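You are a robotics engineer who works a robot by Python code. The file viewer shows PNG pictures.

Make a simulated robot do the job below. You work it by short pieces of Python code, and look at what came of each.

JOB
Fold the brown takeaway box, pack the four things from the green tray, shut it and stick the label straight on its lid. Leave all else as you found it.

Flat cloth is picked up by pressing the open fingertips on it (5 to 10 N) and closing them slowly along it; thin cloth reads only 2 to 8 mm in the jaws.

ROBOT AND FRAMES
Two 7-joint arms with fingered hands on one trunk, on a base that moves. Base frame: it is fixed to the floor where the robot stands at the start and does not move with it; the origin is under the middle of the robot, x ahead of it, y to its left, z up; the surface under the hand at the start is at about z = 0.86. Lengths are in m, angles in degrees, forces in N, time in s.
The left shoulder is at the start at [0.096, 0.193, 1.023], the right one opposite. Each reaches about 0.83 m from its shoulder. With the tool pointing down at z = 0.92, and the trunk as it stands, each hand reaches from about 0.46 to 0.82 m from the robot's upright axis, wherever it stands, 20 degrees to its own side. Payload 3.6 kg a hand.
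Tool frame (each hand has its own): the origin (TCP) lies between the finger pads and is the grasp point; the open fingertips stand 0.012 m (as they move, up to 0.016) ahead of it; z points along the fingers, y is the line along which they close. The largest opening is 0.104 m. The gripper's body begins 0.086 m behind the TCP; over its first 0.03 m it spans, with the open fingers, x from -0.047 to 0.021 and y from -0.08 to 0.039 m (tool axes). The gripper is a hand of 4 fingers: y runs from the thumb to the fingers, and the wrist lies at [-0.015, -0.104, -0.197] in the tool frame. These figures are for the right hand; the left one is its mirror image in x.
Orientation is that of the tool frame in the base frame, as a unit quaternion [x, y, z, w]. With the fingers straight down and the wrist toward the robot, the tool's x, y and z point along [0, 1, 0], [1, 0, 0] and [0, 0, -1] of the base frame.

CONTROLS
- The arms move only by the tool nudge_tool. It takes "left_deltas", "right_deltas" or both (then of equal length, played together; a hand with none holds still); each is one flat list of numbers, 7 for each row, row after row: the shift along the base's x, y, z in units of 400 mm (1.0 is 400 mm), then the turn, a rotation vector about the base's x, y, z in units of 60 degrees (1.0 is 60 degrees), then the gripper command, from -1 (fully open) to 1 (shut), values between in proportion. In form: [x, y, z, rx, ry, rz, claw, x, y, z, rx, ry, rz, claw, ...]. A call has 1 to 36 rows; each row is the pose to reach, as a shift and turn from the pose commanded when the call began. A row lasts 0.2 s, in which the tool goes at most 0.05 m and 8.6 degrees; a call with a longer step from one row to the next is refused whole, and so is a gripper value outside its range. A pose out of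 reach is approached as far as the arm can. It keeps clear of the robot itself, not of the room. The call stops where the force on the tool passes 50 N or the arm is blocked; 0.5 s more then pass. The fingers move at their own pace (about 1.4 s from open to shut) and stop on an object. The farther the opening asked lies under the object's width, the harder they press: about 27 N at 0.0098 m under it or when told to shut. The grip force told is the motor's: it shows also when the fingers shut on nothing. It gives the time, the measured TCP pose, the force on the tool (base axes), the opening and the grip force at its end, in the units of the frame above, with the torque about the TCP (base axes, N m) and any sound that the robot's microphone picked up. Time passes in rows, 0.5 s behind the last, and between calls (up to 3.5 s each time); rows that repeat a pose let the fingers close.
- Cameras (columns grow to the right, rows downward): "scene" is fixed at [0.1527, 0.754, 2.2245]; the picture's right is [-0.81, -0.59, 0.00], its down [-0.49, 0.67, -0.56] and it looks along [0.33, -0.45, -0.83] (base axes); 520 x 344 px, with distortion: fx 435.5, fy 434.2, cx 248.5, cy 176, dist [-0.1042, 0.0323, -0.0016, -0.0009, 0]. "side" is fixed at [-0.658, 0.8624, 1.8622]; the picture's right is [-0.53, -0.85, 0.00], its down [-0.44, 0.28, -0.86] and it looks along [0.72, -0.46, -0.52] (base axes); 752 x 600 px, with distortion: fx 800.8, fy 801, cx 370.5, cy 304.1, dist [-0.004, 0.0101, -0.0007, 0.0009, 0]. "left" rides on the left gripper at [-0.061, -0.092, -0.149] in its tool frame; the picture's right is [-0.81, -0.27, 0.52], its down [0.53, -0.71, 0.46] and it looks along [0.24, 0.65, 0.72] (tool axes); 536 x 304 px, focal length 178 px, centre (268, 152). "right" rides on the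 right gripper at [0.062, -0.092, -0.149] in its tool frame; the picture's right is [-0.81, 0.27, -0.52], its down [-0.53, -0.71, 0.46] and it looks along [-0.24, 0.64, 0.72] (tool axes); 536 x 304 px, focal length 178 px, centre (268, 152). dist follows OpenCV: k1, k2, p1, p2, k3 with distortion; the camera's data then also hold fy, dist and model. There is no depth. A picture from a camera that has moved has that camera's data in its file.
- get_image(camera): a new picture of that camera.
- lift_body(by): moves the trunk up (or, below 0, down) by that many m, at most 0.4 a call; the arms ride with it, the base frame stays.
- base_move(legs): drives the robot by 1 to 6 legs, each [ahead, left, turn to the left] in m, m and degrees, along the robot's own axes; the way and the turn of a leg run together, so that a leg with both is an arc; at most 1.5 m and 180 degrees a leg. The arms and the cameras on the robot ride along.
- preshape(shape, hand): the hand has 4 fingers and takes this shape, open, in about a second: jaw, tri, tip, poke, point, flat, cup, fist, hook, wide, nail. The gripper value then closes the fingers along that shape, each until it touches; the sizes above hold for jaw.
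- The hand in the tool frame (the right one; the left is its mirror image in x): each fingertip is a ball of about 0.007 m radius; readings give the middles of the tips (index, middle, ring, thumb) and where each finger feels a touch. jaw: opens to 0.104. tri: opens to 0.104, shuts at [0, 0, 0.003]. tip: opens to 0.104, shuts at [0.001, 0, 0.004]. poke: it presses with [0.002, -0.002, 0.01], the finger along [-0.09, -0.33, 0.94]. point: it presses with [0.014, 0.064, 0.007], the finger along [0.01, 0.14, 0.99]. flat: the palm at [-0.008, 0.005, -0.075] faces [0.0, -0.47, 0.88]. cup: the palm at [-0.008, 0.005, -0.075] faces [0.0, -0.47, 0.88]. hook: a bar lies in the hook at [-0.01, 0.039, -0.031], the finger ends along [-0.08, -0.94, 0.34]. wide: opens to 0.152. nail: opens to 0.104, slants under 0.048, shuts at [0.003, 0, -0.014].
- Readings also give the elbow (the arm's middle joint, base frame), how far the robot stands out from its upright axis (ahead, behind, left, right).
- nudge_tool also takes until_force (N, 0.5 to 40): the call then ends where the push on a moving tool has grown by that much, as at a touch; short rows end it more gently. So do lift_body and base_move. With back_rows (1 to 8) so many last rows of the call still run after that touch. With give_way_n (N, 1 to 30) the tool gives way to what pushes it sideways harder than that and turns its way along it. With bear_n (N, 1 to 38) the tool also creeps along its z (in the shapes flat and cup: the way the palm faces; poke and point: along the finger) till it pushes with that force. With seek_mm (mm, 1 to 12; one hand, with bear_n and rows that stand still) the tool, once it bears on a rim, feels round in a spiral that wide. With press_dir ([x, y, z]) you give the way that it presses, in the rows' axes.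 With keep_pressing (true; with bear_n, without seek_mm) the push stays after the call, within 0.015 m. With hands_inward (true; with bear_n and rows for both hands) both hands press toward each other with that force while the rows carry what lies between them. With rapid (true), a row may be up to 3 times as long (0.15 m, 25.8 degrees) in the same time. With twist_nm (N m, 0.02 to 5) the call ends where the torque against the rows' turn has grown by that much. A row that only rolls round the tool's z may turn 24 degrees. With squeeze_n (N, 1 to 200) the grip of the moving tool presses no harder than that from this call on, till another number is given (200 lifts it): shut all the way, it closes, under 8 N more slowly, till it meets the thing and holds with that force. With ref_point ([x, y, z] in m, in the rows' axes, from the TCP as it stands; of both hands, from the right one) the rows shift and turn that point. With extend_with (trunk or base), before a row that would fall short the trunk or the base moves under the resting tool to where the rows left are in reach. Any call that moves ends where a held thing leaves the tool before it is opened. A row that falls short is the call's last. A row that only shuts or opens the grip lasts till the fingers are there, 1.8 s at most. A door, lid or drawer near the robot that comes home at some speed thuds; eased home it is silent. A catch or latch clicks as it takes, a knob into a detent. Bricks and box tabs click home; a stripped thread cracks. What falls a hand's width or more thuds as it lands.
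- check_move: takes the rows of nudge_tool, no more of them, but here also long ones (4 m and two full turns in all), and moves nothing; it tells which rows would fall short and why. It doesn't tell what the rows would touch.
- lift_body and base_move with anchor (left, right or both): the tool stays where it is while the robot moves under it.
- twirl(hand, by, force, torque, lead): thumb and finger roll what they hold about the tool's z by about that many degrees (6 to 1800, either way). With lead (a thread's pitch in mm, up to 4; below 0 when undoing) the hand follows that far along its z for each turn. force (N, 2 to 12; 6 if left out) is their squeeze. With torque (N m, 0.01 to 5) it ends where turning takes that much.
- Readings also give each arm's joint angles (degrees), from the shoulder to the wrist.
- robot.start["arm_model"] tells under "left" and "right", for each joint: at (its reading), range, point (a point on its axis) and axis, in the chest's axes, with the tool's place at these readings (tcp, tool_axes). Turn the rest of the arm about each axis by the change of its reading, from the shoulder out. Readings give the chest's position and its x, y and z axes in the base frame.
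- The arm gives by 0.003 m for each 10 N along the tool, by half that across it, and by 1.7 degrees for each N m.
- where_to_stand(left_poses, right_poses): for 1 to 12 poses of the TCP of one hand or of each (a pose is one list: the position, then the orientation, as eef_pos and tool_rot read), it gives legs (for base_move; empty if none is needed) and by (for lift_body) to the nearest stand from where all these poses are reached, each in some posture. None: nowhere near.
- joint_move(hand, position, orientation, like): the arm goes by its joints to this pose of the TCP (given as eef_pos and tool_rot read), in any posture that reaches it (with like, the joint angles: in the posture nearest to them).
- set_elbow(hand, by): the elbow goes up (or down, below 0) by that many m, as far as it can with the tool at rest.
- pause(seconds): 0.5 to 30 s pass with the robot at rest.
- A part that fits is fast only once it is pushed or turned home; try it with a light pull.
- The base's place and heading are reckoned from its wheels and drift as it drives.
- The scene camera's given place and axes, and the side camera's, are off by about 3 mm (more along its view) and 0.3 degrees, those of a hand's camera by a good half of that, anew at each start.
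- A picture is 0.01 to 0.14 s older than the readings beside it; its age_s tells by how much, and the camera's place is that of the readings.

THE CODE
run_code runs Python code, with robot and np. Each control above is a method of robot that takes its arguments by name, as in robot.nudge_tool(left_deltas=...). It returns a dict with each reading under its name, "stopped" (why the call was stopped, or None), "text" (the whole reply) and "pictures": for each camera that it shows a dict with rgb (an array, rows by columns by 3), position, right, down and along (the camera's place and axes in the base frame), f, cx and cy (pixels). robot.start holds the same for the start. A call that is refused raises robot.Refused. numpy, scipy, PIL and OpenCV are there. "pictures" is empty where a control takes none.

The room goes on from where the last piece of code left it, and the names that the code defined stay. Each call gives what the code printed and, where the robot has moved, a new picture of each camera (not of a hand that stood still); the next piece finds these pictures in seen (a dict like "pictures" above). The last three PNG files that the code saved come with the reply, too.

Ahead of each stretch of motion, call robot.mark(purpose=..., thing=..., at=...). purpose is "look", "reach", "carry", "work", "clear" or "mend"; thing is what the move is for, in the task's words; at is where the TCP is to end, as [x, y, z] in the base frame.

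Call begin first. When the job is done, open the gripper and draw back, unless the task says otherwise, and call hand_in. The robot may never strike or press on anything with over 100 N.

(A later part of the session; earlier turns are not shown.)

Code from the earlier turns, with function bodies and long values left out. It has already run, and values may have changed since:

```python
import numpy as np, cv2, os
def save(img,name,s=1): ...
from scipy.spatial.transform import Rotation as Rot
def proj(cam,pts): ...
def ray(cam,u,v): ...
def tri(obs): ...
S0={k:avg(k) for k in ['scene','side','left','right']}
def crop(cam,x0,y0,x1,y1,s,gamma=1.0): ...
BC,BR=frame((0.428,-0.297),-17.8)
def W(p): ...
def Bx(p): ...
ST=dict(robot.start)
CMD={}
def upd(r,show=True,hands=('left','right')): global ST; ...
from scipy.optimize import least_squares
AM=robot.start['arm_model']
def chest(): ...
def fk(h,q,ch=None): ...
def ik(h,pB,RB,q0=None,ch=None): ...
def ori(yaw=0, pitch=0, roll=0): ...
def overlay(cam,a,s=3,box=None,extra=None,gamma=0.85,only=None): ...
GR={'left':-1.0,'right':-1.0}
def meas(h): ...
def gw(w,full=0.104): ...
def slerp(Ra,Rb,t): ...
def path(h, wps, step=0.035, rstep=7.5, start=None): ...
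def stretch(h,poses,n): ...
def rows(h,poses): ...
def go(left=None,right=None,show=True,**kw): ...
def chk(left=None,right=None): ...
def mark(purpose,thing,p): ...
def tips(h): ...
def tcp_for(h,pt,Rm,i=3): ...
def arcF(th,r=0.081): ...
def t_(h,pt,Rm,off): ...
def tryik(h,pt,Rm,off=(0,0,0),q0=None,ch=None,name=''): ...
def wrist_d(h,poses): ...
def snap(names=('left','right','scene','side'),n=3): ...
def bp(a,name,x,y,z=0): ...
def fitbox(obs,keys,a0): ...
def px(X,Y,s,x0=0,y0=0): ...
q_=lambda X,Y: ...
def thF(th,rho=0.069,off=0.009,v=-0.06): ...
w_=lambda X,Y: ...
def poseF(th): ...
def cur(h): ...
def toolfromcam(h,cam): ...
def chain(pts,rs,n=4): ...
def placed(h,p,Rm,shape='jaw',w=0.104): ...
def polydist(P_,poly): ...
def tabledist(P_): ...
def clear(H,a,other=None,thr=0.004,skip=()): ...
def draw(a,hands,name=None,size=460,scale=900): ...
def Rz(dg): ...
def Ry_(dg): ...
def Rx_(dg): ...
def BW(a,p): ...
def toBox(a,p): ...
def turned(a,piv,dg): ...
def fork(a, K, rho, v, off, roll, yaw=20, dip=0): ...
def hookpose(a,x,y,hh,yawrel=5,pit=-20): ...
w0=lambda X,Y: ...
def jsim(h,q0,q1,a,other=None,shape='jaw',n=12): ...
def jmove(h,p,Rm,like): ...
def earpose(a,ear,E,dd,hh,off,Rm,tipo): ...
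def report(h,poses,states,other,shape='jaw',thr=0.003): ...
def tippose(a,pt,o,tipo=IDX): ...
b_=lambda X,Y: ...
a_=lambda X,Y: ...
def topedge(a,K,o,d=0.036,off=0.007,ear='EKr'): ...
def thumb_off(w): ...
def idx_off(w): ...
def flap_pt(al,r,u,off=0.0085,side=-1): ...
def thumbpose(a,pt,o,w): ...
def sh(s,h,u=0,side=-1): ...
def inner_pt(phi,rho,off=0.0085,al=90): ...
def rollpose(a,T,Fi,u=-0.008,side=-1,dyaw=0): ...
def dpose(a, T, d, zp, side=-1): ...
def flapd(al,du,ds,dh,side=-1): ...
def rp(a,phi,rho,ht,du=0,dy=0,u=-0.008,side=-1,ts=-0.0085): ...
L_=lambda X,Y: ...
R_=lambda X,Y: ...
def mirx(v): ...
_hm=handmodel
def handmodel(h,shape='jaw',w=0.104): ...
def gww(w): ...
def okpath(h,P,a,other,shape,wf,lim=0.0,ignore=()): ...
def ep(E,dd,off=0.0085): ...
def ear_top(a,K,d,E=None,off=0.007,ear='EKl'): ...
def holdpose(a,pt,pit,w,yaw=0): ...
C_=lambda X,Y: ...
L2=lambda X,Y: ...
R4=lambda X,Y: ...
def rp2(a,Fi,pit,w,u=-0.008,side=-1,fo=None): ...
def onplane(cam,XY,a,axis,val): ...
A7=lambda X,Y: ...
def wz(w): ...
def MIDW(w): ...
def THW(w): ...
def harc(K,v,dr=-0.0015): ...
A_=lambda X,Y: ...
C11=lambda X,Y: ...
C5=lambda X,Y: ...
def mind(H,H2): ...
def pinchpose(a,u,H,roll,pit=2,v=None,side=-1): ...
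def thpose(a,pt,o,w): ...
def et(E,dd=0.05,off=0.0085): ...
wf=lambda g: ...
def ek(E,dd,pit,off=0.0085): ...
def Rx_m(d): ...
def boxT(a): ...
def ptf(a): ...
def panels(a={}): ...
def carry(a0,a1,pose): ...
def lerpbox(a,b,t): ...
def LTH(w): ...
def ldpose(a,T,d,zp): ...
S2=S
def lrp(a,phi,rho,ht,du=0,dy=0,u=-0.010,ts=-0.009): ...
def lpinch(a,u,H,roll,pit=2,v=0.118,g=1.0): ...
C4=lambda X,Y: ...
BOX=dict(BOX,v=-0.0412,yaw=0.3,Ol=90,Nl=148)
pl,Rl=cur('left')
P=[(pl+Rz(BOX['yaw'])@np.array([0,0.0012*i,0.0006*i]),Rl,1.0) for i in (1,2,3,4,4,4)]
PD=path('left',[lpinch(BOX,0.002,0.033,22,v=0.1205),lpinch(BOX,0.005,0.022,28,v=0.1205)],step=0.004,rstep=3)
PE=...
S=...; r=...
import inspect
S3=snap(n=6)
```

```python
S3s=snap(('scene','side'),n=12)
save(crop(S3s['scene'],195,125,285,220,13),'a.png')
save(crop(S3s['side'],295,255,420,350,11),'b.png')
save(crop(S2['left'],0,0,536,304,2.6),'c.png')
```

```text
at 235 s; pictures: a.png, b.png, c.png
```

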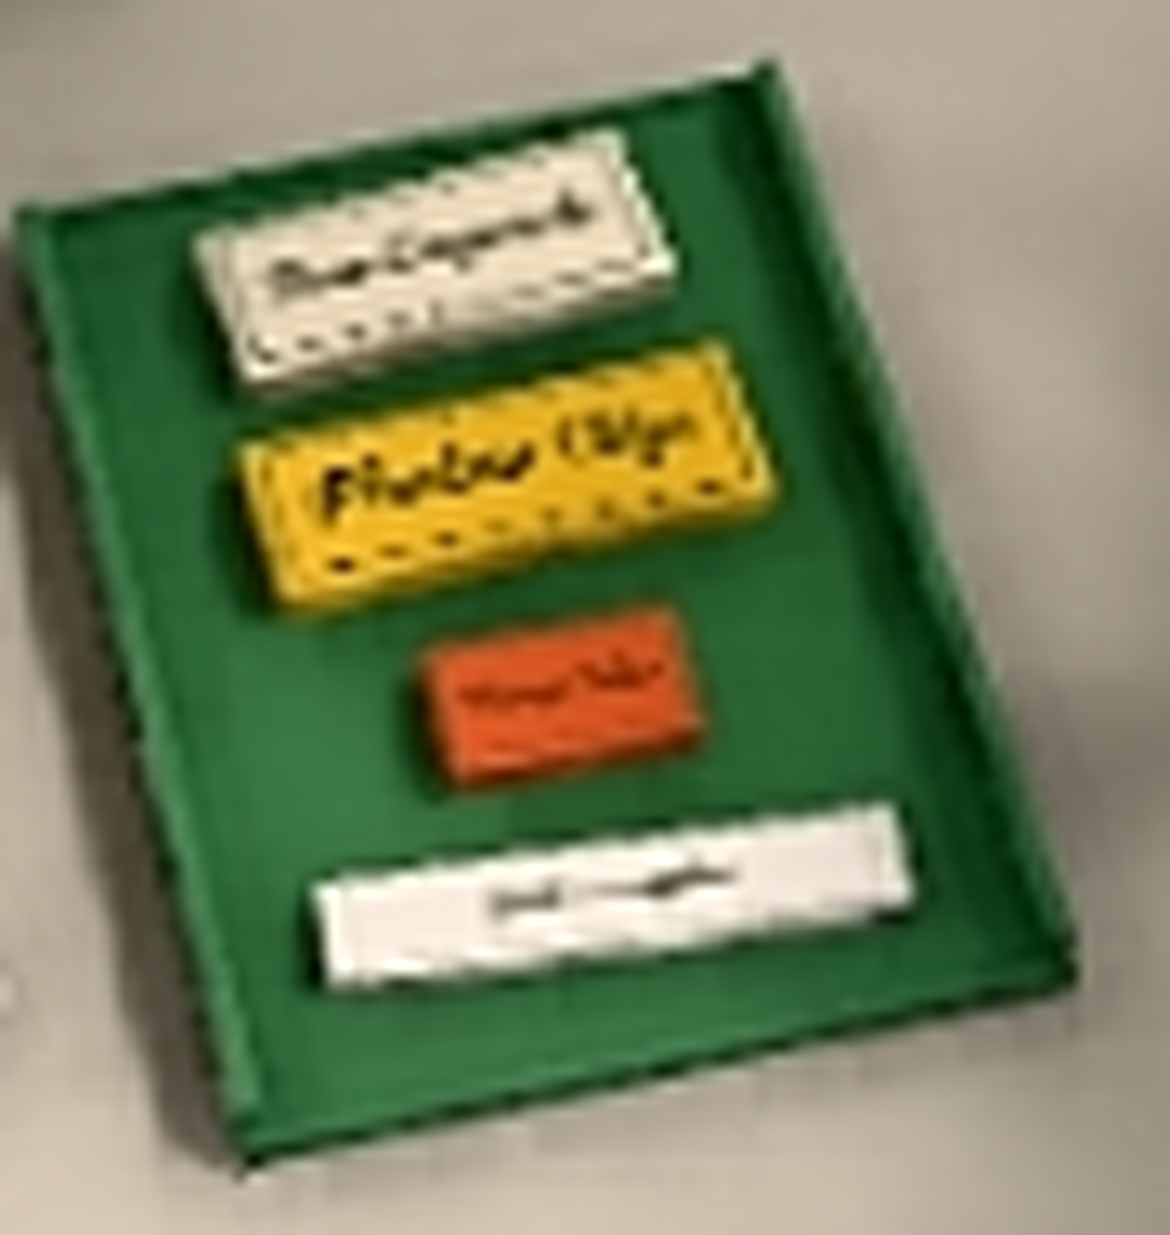

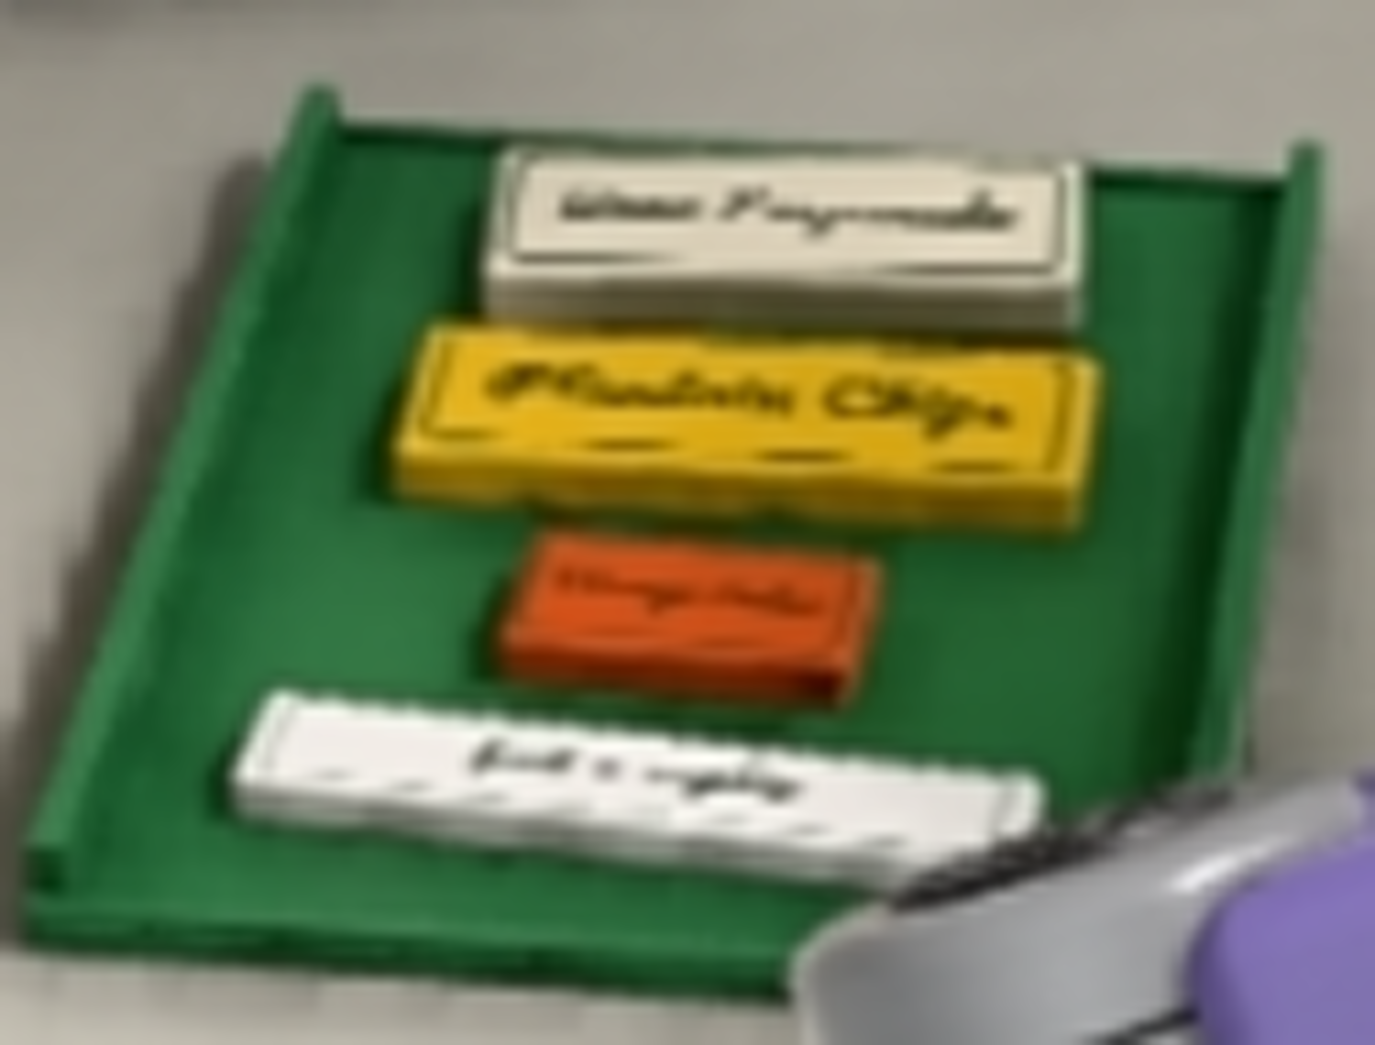

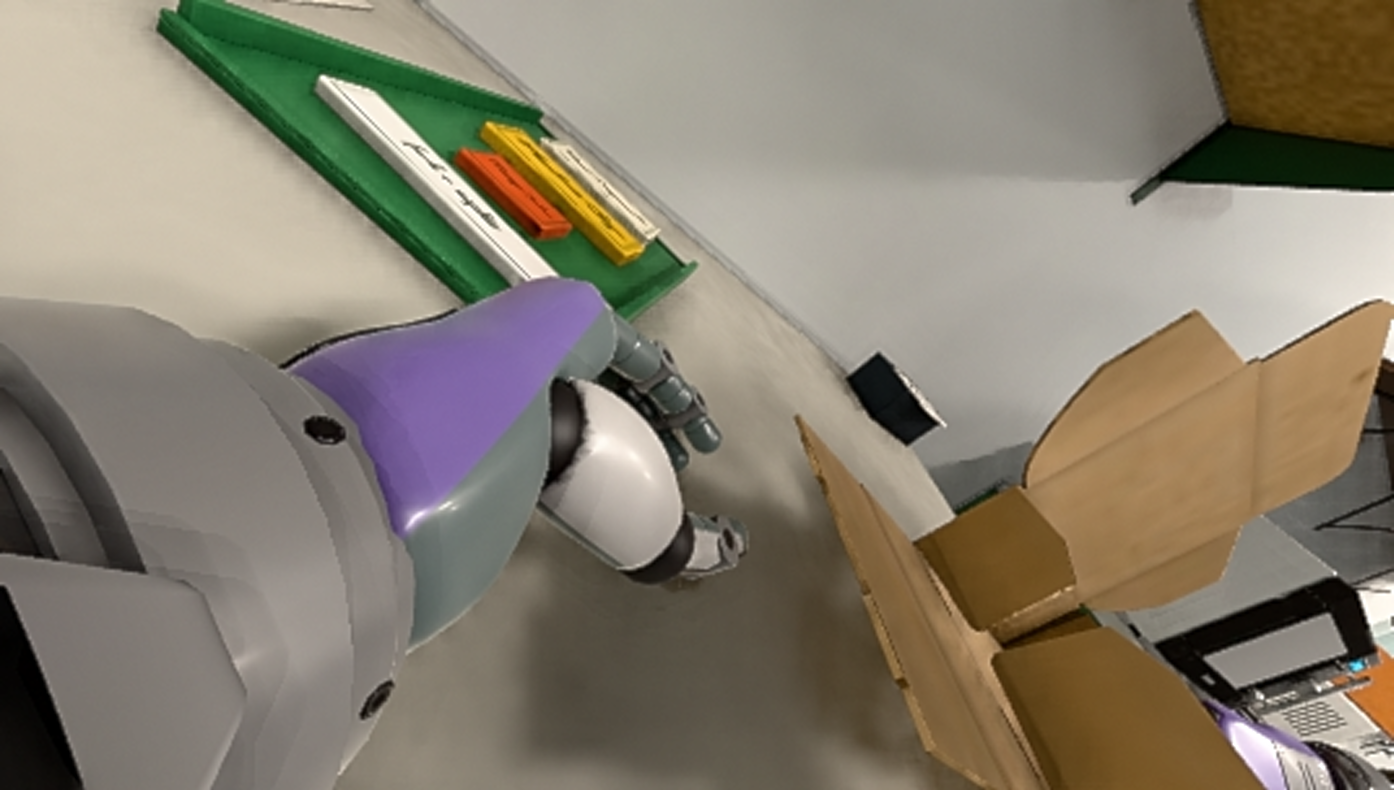

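```python
save(crop(S2['left'],110,15,275,125,8.5),'a.png')
save(crop(S0['left'],0,0,536,304,2.6),'b.png')
save(crop(S2['left'],310,125,375,180,16),'c.png')
```

```text
at 235 s; pictures: a.png, b.png, c.png
```

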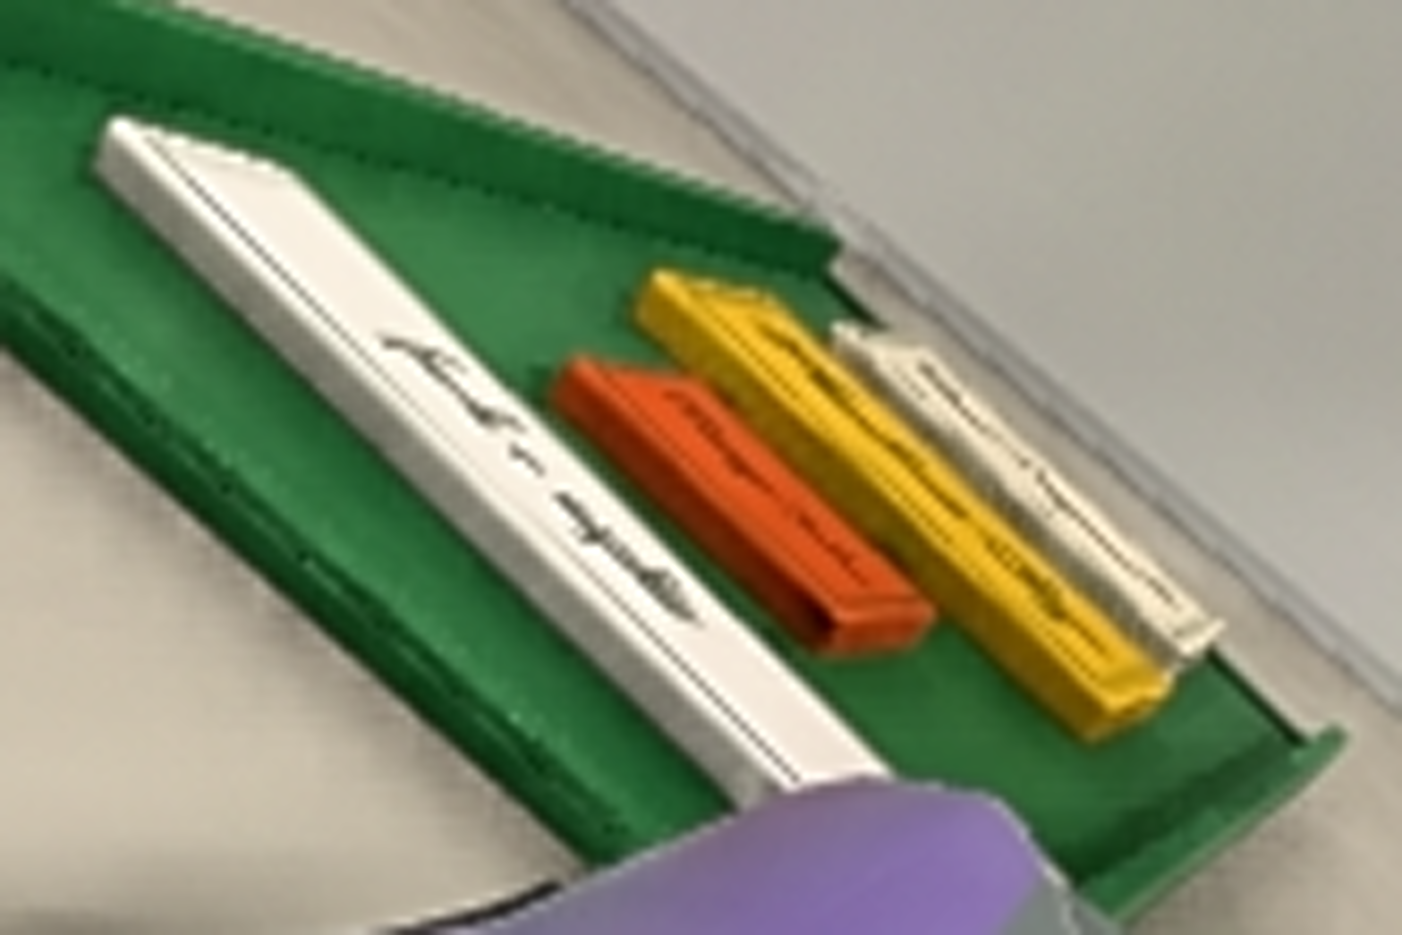

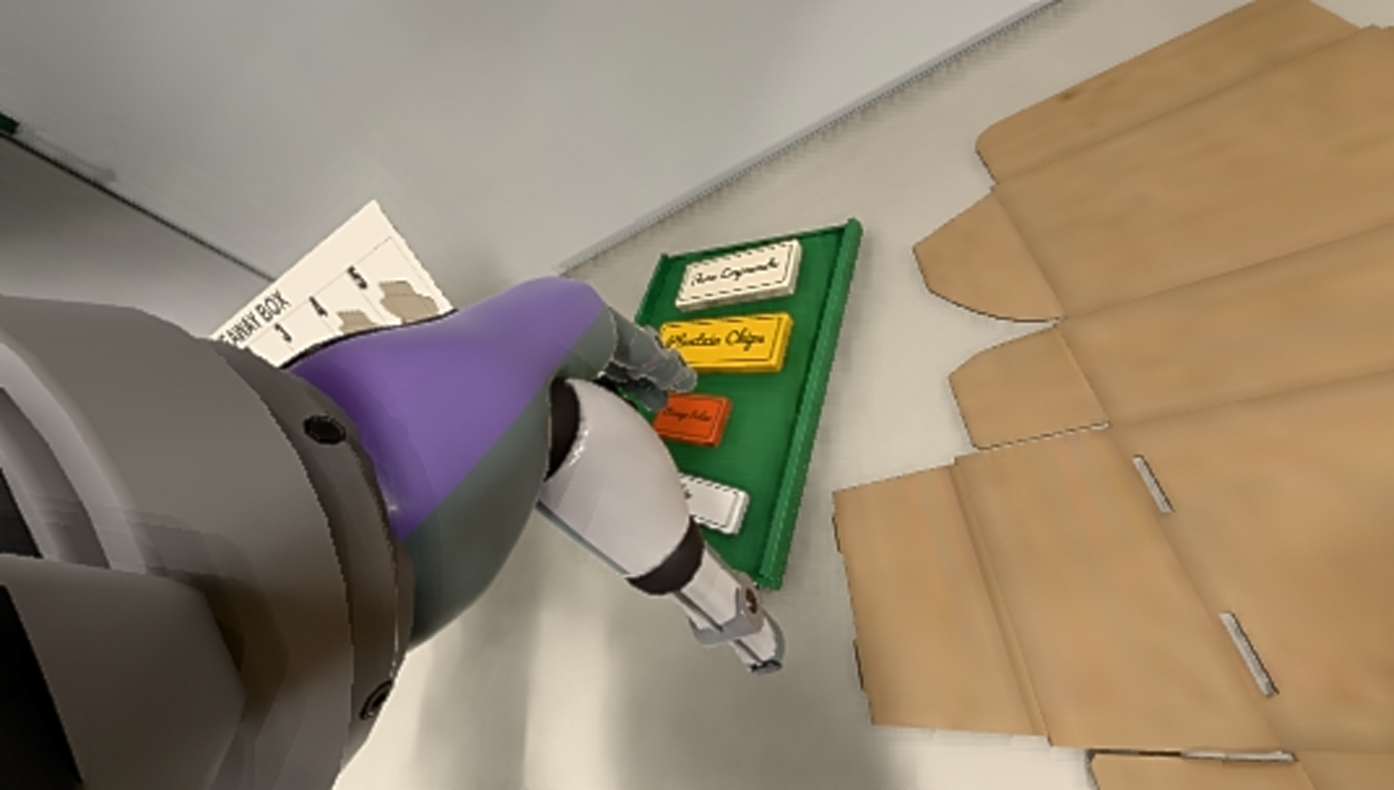

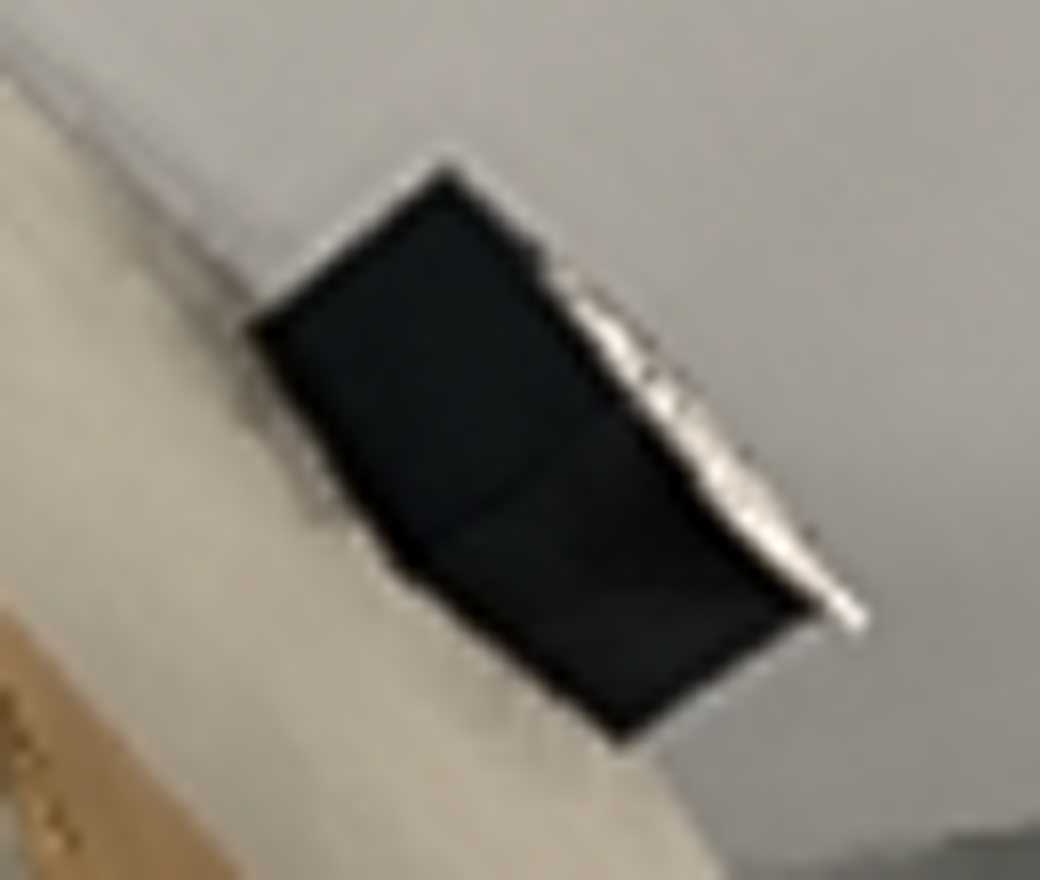

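```python
sc=lambda X,Y:px(X,Y,13,195,125); sd=lambda X,Y:px(X,Y,11,295,255); l2=lambda X,Y:px(X,Y,8.5,110,15); l0=lambda X,Y:px(X,Y,2.6,0,0)
# corner code: (su,sv,top) su +far, sv +left
FL,FR,NR,NL=(1,1),(1,-1),(-1,-1),(-1,1)
OB=[]
def add(cam,it,f,lst):
    for c,top,p in lst: OB.append((cam,it,c,top,f(*p)))
add('scene','cream',sc,[(FL,1,(197,232)),(FR,1,(620,127)),(NR,1,(678,272)),(NL,1,(248,382))])
add('scene','yellow',sc,[(FL,1,(236,448)),(FR,1,(722,342)),(NR,1,(775,497)),(NL,1,(285,606))])
add('scene','red',sc,[(FL,1,(423,650)),(FR,1,(674,608)),(NR,1,(706,735)),(NL,1,(455,780))])
add('scene','white',sc,[(FL,1,(312,885)),(FR,1,(895,803)),(NR,1,(914,897)),(NL,1,(330,985))])
add('side','cream',sd,[(FL,1,(505,145)),(FR,1,(1088,160)),(NR,1,(1080,290)),(NL,1,(485,272)),(NR,0,(1078,335))])
add('side','yellow',sd,[(FL,1,(432,322)),(FR,1,(1102,352)),(NR,1,(1082,488)),(NL,1,(395,455)),(NL,0,(397,495)),(NR,0,(1080,530))])
add('side','red',sd,[(FL,1,(540,533)),(FR,1,(882,558)),(NR,1,(848,675)),(NL,1,(500,645)),(NL,0,(503,678)),(NR,0,(848,708))])
add('side','white',sd,[(FL,1,(272,692)),(FR,1,(1043,778)),(NL,1,(235,778)),(NL,0,(237,808))])
add('l2','white',l2,[(NL,1,(118,118)),(NL,0,(95,165)),(FL,1,(283,165))])
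add('l2','red',l2,[(NL,1,(578,355)),(NL,0,(553,398)),(FL,1,(695,375)),(NR,1,(840,622)),(NR,0,(818,658)),(FR,1,(936,608))])
add('l2','yellow',l2,[(NL,1,(660,268)),(NL,0,(634,312)),(FL,1,(768,290)),(NR,1,(1113,708)),(NR,0,(1090,742)),(FR,1,(1174,682))])
add('l2','cream',l2,[(NL,1,(840,322)),(FL,1,(915,340)),(FR,1,(1224,627)),(NR,1,(1182,655))])
add('l0','cream',l0,[(FL,1,(687,263)),(FR,1,(799,239)),(NR,1,(791,283)),(NL,1,(675,303))])
add('l0','yellow',l0,[(FR,1,(791,312)),(NR,1,(779,365))])
add('l0','red',l0,[(FR,1,(728,397)),(NR,1,(713,444))])
add('l0','white',l0,[(FR,1,(746,492)),(NR,1,(733,534))])
CAMS={'scene':S3s['scene'],'side':S3s['side'],'l2':S2['left'],'l0':S0['left']}
names=['white','red','yellow','cream']
x0=np.array([[115,420,-22,30,160,12],[180,390,-22,45,70,14],[255,360,-22,55,150,16],[330,330,-22,50,130,18]],float)
def corner(I,c,top,zf):
    u,v,yaw,w,l,h=I;return np.array([u/1e3,v/1e3,zf+top*h/1e3])+Rz(yaw)@np.array([c[0]*w/2e3,c[1]*l/2e3,0])
def camadj(cam,d):
    Rr=Rot.from_rotvec(np.radians(d[3:6])).as_matrix();c=dict(cam);c['position']=cam['position']+d[:3]/1e3
    for k in('right','down','along'): c[k]=Rr@cam[k]
    return c
def f(x):
    I=x[:24].reshape(4,6);zf=0.86+x[24]/1e3;D=x[25:].reshape(3,6)
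    cs={'scene':camadj(CAMS['scene'],D[0]),'side':camadj(CAMS['side'],D[1]),'l2':camadj(CAMS['l2'],D[2]),'l0':CAMS['l0']}
    r=[(proj(cs[cam],W(corner(I[names.index(it)],c,top,zf)))-np.array(p))/(0.3 if cam in('scene','side') else 0.6) for cam,it,c,top,p in OB]
    return np.r_[np.concatenate(r),D[:2,:3].ravel()/4,D[:2,3:].ravel()/0.4,D[2,:3]/2,D[2,3:]/0.3,(x[24]-5)/3]
s=least_squares(f,np.r_[x0.ravel(),5,np.zeros(18)])
print(s.x[:24].reshape(4,6).round(1),'floor',s.x[24].round(1));print(s.x[25:].reshape(3,6).round(2));print(np.abs(s.fun).max(),np.sqrt((s.fun**2).mean()))
ITEMS={n:s.x[:24].reshape(4,6)[i].copy() for i,n in enumerate(names)};ZT=0.86+s.x[24]/1e3;DCAM=s.x[25:].reshape(3,6)
SCN=camadj(CAMS['scene'],DCAM[0]);SID=camadj(CAMS['side'],DCAM[1])
for nm,a_,b_ in (('FL',(25,205),(320,88)),('FR',(770,60),(1308,143)),('NL',(245,1110),(42,845))):
    p,e=tri([(SCN,*sc(*a_)),(SID,*sd(*b_))]);print(nm,Bx(p),e)
```

```text
[[103.  430.8 -26.   32.3 164.4   8.8]
 [166.7 403.8 -23.3  45.3  74.    9.1]
 [240.9 372.3 -20.   57.7 150.   11. ]
 [319.8 343.8 -17.6  59.  134.8  12. ]] floor 7.6
[[-2.33 -1.31  0.73 -0.47  0.28 -0.  ]
 [ 1.23  0.72  0.28  0.09  0.08 -0.04]
 [-2.95  1.09  0.36 -0.08  0.21 -0.11]]
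1.9102428275034338 0.6575262587979072
FL [0.4082 0.435  0.8789] [array([-0., -0.]), array([ 0., -0.])]
FR [0.3216 0.2181 0.881 ] [array([-0.2,  0.2]), array([ 0.4, -0.3])]
NL [0.1027 0.5552 0.8803] [array([-0.,  0.]), array([ 0.1, -0.1])]
at 235 s; pictures: none, as the robot has not moved
```

```python
print(ST['text'])
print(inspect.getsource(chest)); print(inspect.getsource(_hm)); print(AM['left']['range'])
def poseW(p,Rm): return [float(x) for x in W(p)]+[float(x) for x in Rot.from_matrix(BR@Rm).as_quat()]
lp=[poseW((I[0]/1e3,I[1]/1e3,0.88),ori(I[2])) for I in ITEMS.values()]+[poseW((0.05,-0.02,0.875),ori(0)),poseW((0.05,-0.02,0.98),ori(0))]
rp=[poseW((0.35,-0.22,0.94),ori(0,70,0))]
r=robot.where_to_stand(left_poses=lp,right_poses=rp);print(r['text'])
```

```text
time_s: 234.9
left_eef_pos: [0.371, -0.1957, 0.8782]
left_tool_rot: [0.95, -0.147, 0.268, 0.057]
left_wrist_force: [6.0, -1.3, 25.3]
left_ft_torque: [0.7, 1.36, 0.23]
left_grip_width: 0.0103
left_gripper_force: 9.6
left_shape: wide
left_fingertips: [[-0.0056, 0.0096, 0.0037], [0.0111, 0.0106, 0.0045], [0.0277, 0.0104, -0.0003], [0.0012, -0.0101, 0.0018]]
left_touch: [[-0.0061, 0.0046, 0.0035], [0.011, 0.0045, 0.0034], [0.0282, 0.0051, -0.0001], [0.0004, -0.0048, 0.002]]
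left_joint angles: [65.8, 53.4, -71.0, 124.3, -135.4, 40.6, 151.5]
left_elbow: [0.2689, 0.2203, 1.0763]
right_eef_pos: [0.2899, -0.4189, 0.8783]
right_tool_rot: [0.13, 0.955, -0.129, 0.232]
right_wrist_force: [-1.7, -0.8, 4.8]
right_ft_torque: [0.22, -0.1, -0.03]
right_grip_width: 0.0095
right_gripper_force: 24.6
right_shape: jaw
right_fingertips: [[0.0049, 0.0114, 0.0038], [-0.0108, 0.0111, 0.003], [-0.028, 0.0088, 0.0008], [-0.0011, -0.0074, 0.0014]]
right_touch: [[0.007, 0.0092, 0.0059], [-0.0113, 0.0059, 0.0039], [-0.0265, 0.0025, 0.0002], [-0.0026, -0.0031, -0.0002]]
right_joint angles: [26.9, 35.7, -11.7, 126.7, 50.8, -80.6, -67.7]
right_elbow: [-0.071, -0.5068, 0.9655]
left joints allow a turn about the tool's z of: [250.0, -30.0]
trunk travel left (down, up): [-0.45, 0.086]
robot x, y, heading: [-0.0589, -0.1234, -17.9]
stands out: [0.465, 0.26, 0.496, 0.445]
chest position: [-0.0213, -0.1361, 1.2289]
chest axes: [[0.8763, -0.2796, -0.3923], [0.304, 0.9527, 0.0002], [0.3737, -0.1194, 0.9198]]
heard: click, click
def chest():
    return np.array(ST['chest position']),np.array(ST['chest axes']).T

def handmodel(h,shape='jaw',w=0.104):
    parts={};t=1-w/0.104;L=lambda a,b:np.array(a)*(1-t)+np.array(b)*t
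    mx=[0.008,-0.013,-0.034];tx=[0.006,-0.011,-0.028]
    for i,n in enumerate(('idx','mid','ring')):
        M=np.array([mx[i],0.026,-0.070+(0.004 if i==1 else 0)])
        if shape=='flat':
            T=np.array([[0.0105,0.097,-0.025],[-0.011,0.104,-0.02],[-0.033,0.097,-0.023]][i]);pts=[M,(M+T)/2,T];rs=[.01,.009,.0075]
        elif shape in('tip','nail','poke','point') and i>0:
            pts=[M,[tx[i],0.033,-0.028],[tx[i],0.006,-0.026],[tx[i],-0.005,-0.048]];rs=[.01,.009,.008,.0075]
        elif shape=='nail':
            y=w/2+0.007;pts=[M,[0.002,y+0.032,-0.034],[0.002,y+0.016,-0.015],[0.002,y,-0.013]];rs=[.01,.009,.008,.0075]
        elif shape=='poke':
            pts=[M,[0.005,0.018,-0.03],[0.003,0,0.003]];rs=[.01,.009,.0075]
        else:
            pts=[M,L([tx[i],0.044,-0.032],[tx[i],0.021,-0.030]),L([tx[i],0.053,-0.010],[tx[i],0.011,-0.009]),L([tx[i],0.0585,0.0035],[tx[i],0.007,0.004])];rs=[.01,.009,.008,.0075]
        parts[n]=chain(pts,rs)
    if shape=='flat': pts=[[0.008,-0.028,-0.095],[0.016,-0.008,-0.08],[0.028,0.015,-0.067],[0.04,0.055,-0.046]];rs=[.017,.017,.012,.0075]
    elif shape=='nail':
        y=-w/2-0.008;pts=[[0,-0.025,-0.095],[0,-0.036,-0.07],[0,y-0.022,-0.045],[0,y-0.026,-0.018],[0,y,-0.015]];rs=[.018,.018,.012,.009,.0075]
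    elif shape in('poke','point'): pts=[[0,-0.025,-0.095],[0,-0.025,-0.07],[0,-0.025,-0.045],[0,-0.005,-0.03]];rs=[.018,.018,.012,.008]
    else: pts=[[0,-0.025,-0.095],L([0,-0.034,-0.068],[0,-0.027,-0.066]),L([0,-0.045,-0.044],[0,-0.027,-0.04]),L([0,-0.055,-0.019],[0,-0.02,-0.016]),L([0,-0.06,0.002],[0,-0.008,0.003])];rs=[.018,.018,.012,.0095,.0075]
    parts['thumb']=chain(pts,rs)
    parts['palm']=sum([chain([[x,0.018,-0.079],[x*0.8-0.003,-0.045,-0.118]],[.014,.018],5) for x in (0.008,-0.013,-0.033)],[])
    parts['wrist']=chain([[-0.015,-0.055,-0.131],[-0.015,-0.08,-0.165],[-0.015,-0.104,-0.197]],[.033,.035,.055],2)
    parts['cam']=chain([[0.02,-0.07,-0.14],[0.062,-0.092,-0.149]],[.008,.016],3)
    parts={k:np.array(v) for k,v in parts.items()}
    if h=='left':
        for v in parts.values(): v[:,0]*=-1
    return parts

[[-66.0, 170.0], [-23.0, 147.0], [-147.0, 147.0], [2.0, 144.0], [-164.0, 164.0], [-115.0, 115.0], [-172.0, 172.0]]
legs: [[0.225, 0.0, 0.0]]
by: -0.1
at 235 s; pictures: scene, side
```

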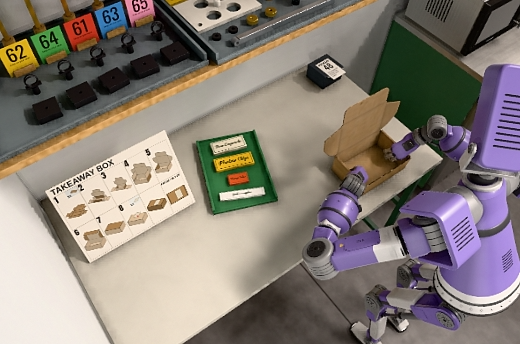

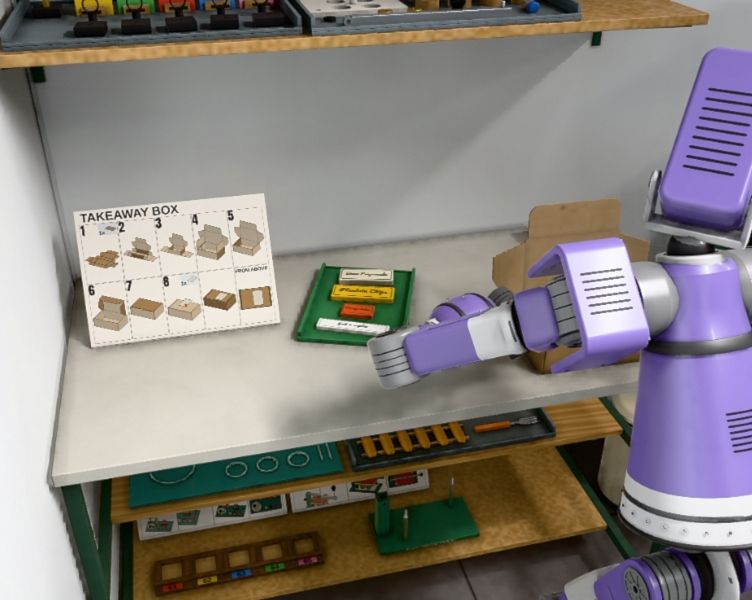

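```python
im=crop(S3s['scene'],290,190,520,344,6,0.8).copy()
def drawline(im,cam,P,s,x0,y0,col):
    pp=np.vstack([np.linspace(P[i],P[i+1],12) for i in range(len(P)-1)]);uv=((proj(cam,W(pp))-[x0,y0])*s).round().astype(int)
    cv2.polylines(im,[uv],False,col,1,cv2.LINE_AA)
for u,col in ((-0.224,(255,0,0)),(-0.324,(255,255,0)),(-0.424,(0,255,0)),(-0.524,(0,255,255))):
    drawline(im,SCN,np.array([[u,-0.3,0],[u,0.4,0]]),6,290,190,col)
save(im,'a.png')
save(crop(S3s['side'],400,380,752,600,4,0.8),'b.png')
save(crop(S3['right'],0,0,536,304,2.6),'c.png')
```

```text
at 235 s; pictures: a.png, b.png, c.png
```

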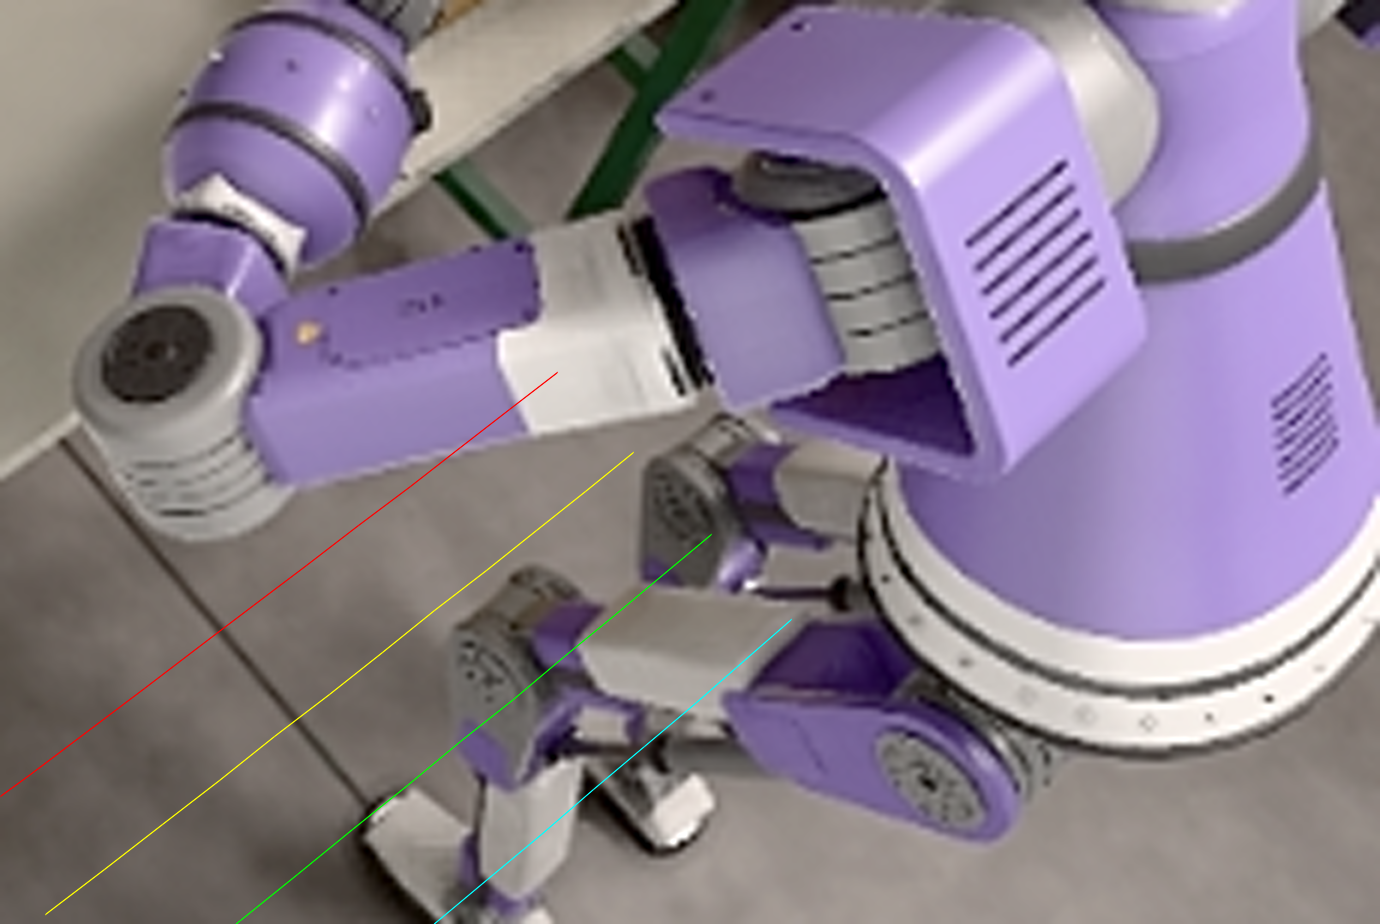

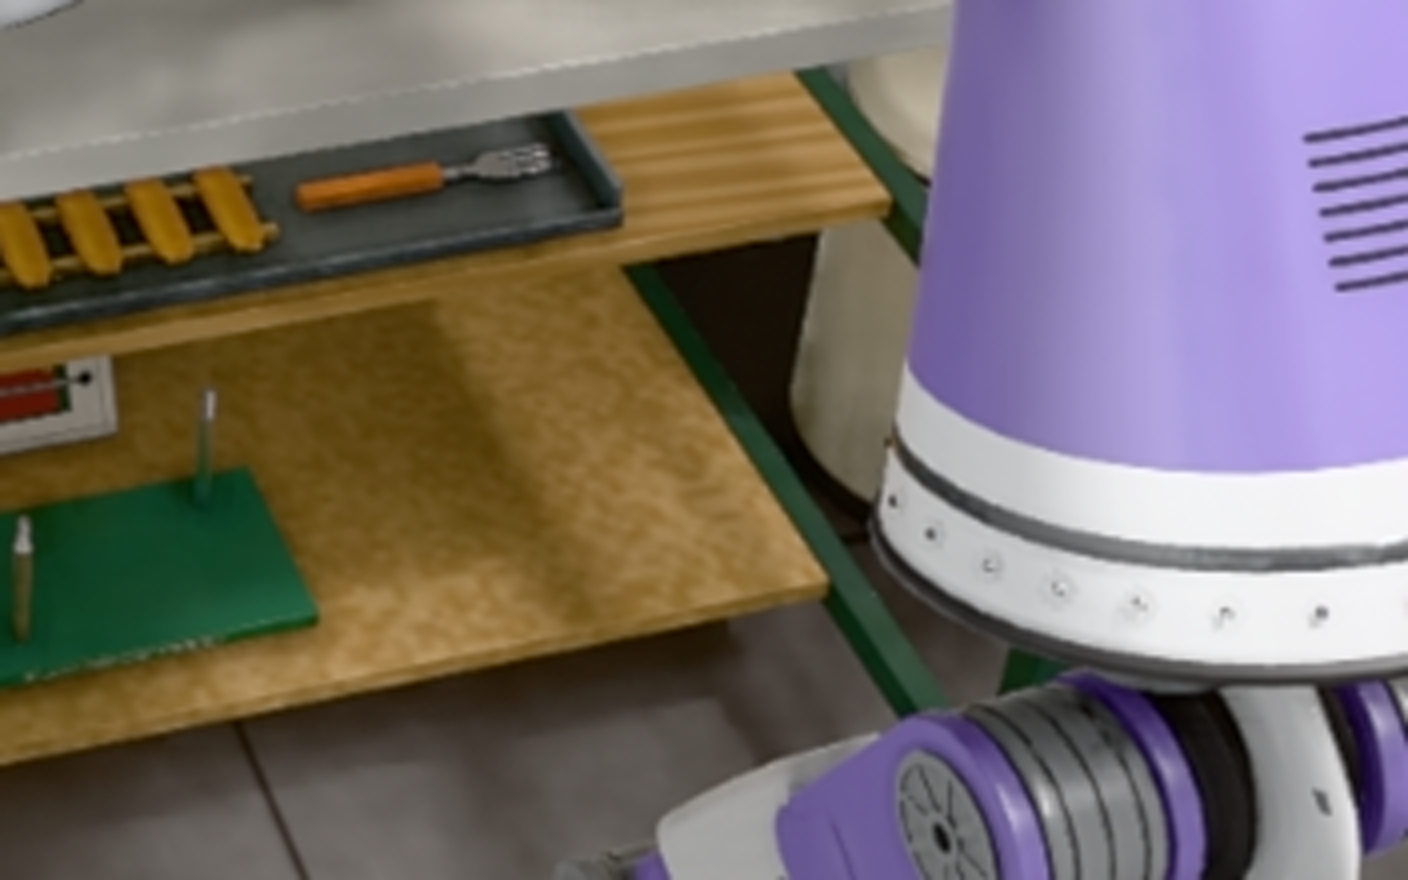

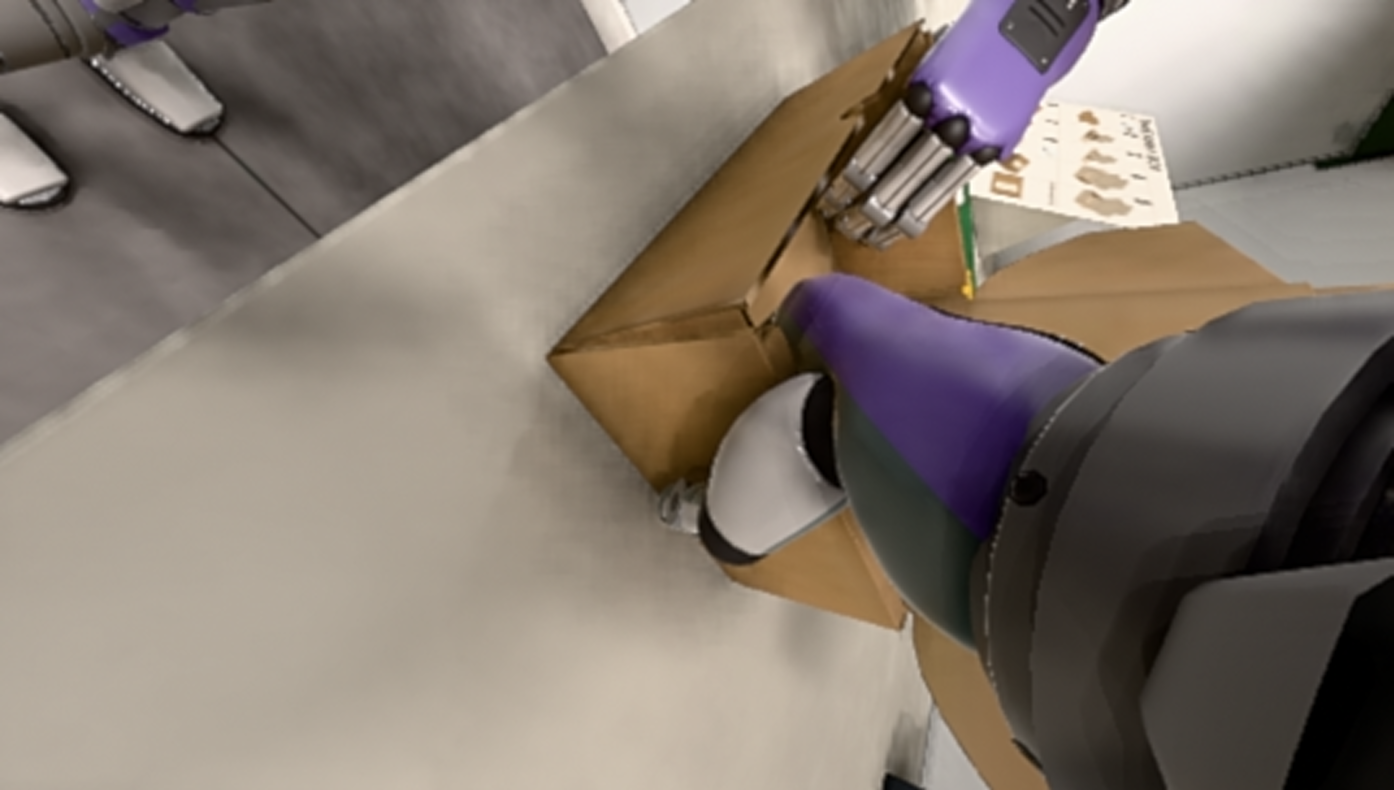

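```python
def onv(cam,u_,v_,v):
    d=BR.T@ray(cam,u_,v_);p=Bx(cam['position']);return p+d*(v-p[1])/d[1]
s6=lambda X,Y:px(X,Y,6,290,190); d4=lambda X,Y:px(X,Y,4,400,380)
print('hip',[ (Bx(p).round(3),e) for p,e in [tri([(SCN,*s6(928,780)),(SID,*d4(941,836))])]])
for v in (0.12,0.16,0.2): print('knee front',v,onv(SCN,*s6(455,640),v).round(3),onv(SCN,*s6(485,665),v).round(3))
print('shelf1',onv(SID,*d4(890,200),-0.28).round(3),'shelf2',onv(SID,*d4(828,585),-0.28).round(3))
# waist ring
cp,cR=chest();cB=Bx(cp);zB=BR.T@cR[:,2];xB=BR.T@cR[:,0];yB=BR.T@cR[:,1];print(cB,zB)
ring_sc=[s6(*p) for p in [(862,540),(885,620),(960,700),(1060,745),(1160,757),(1260,745),(1340,712)]]
ring_sd=[d4(*p) for p in [(870,530),(900,580),(1000,635),(1150,670),(1300,682)]]
def fr(x):
    c=np.array([x[0],x[1],x[2]]);n=np.array([np.sin(x[4]),0,np.cos(x[4])]);o=[]
    for cam,L in ((SCN,ring_sc),(SID,ring_sd)):
        for q in L:
            d=BR.T@ray(cam,*q);p=Bx(cam['position']);P_=p+d*((c-p)@n)/(d@n);o.append(np.linalg.norm(P_-c)-x[3])
    return np.array(o)*1000
s=least_squares(fr,[-0.6,0.02,0.85,0.16,0.3]);print(s.x.round(3),s.fun.round(1))
```

```text
hip [(array([-0.657,  0.145,  0.801]), [array([-0.1,  0.1]), array([ 0.3, -0.2])])]
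knee front 0.12 [-0.394  0.12   0.376] [-0.422  0.12   0.386]
knee front 0.16 [-0.403  0.16   0.469] [-0.43   0.16   0.479]
knee front 0.2 [-0.413  0.2    0.562] [-0.438  0.2    0.572]
shelf1 [ 0.033 -0.28   0.477] shelf2 [ 0.011 -0.28   0.14 ]
[-0.477   0.0158  1.2289] [0.3923 0.0006 0.9198]
[-0.634  0.024  0.915  0.135  0.444] [-2.2 -1.3  0.4 -0.2 -2.2 -1.4  1.8  3.1  1.2  0.5 -0.5  0.7]
at 235 s; pictures: none, as the robot has not moved
```

```python
cp,cR=chest();dB=np.array([0.17,0.035,0]);ch2=(cp+BR@dB,cR)
def simpath(h,P,q0=None,ch=None,every=1):
    q=np.array(ST[h+'_joint angles'] if q0 is None else q0,float)
    for i,(p,Rm,g) in enumerate(P):
        q,e=ik(h,p,Rm,q,ch)
        if i%every==0 or i==len(P)-1:
            _,_,pts=fk(h,q,ch);print(i,p.round(3),q.round(0),'err',round(e,1),'elbow',Bx(pts[3]).round(2))
    return q
pL,RL=meas('left');pL=pL+dB
I=ITEMS['cream'];pc=np.array([I[0]/1e3,I[1]/1e3,0.88])
P=path('left',[(pL-RL[:,2]*0.10,RL,0),((0.13,0.30,1.0),ori(-40,0,5),0),(pc+[0,0,0.06],ori(I[2]),0)],start=(pL,RL,0))
q=simpath('left',P,ch=ch2,every=2)
print('other branch')
qq=tryik('left',pc,ori(I[2]),q0=[70,30,-40,60,30,-60,0],ch=ch2,name='cream')
for n in ('yellow','red','white'):
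    I=ITEMS[n];tryik('left',np.array([I[0]/1e3,I[1]/1e3,0.88]),ori(I[2]),q0=qq,ch=ch2,name=n)
tryik('left',np.array([0.088,0.0,0.875]),ori(0),q0=qq,ch=ch2,name='box')
tryik('left',np.array([0.088,0.0,0.975]),ori(0),q0=qq,ch=ch2,name='over box')
```

```text
0 [0.067 0.115 0.907] [  46.   48.  -45.  131. -132.   56.  141.] err 0.0 elbow [-0.18  0.46  1.02]
2 [0.032 0.117 0.963] [  37.   37.  -25.  143. -130.   78.  137.] err 0.0 elbow [-0.2   0.42  0.98]
4 [0.057 0.163 0.972] [  36.   36.  -15.  140. -126.   84.  144.] err 0.0 elbow [-0.2   0.42  0.98]
6 [0.081 0.208 0.982] [  39.   37.   -8.  134. -123.   88.  152.] err 0.0 elbow [-0.19  0.43  0.99]
8 [0.106 0.254 0.991] [  43.   39.   -4.  127. -122.   92.  160.] err 0.0 elbow [-0.18  0.44  1.  ]
10 [0.13 0.3  1.  ] [  48.   40.   -2.  118. -121.   95.  167.] err 0.0 elbow [-0.16  0.44  1.02]
12 [0.193 0.315 0.98 ] [  54.   32.   -4.  103. -131.   93.  163.] err 0.0 elbow [-0.13  0.41  1.01]
14 [0.257 0.329 0.96 ] [  62.   27.   -5.   86. -139.   87.  161.] err 0.0 elbow [-0.09  0.38  1.02]
16 [0.32  0.344 0.94 ] [  73.   25.  -12.   64. -142.   76.  162.] err 0.0 elbow [-0.05  0.37  1.06]
other branch
cream [ 73.  32. -31.  58.  52. -61. -14.] err 0.0 elbow [-0.06  0.4   1.06] wrist [0.22 0.39 1.08]
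yellow [ 59.  47. -28.  81.  59. -62.  -9.] err 0.0 elbow [-0.14  0.46  1.05] wrist [0.15 0.42 1.08]
red [ 42.  60. -21.  95.  68. -57. -10.] err 0.0 elbow [-0.21  0.51  1.07] wrist [0.08 0.46 1.08]
white [ 20.  55.   7. 104.  68. -65. -21.] err 0.0 elbow [-0.27  0.5   1.04] wrist [0.02 0.49 1.08]
box [  46.    3.  -51.  112.   -9. -101.   49.] err 0.0 elbow [-0.15  0.24  0.94] wrist [-0.02  0.02  1.07]
over box [ 100.   16.  -87.  118.   42. -101.   96.] err 0.0 elbow [0.01 0.3  1.15] wrist [-0.02  0.02  1.17]
at 235 s; pictures: none, as the robot has not moved
```

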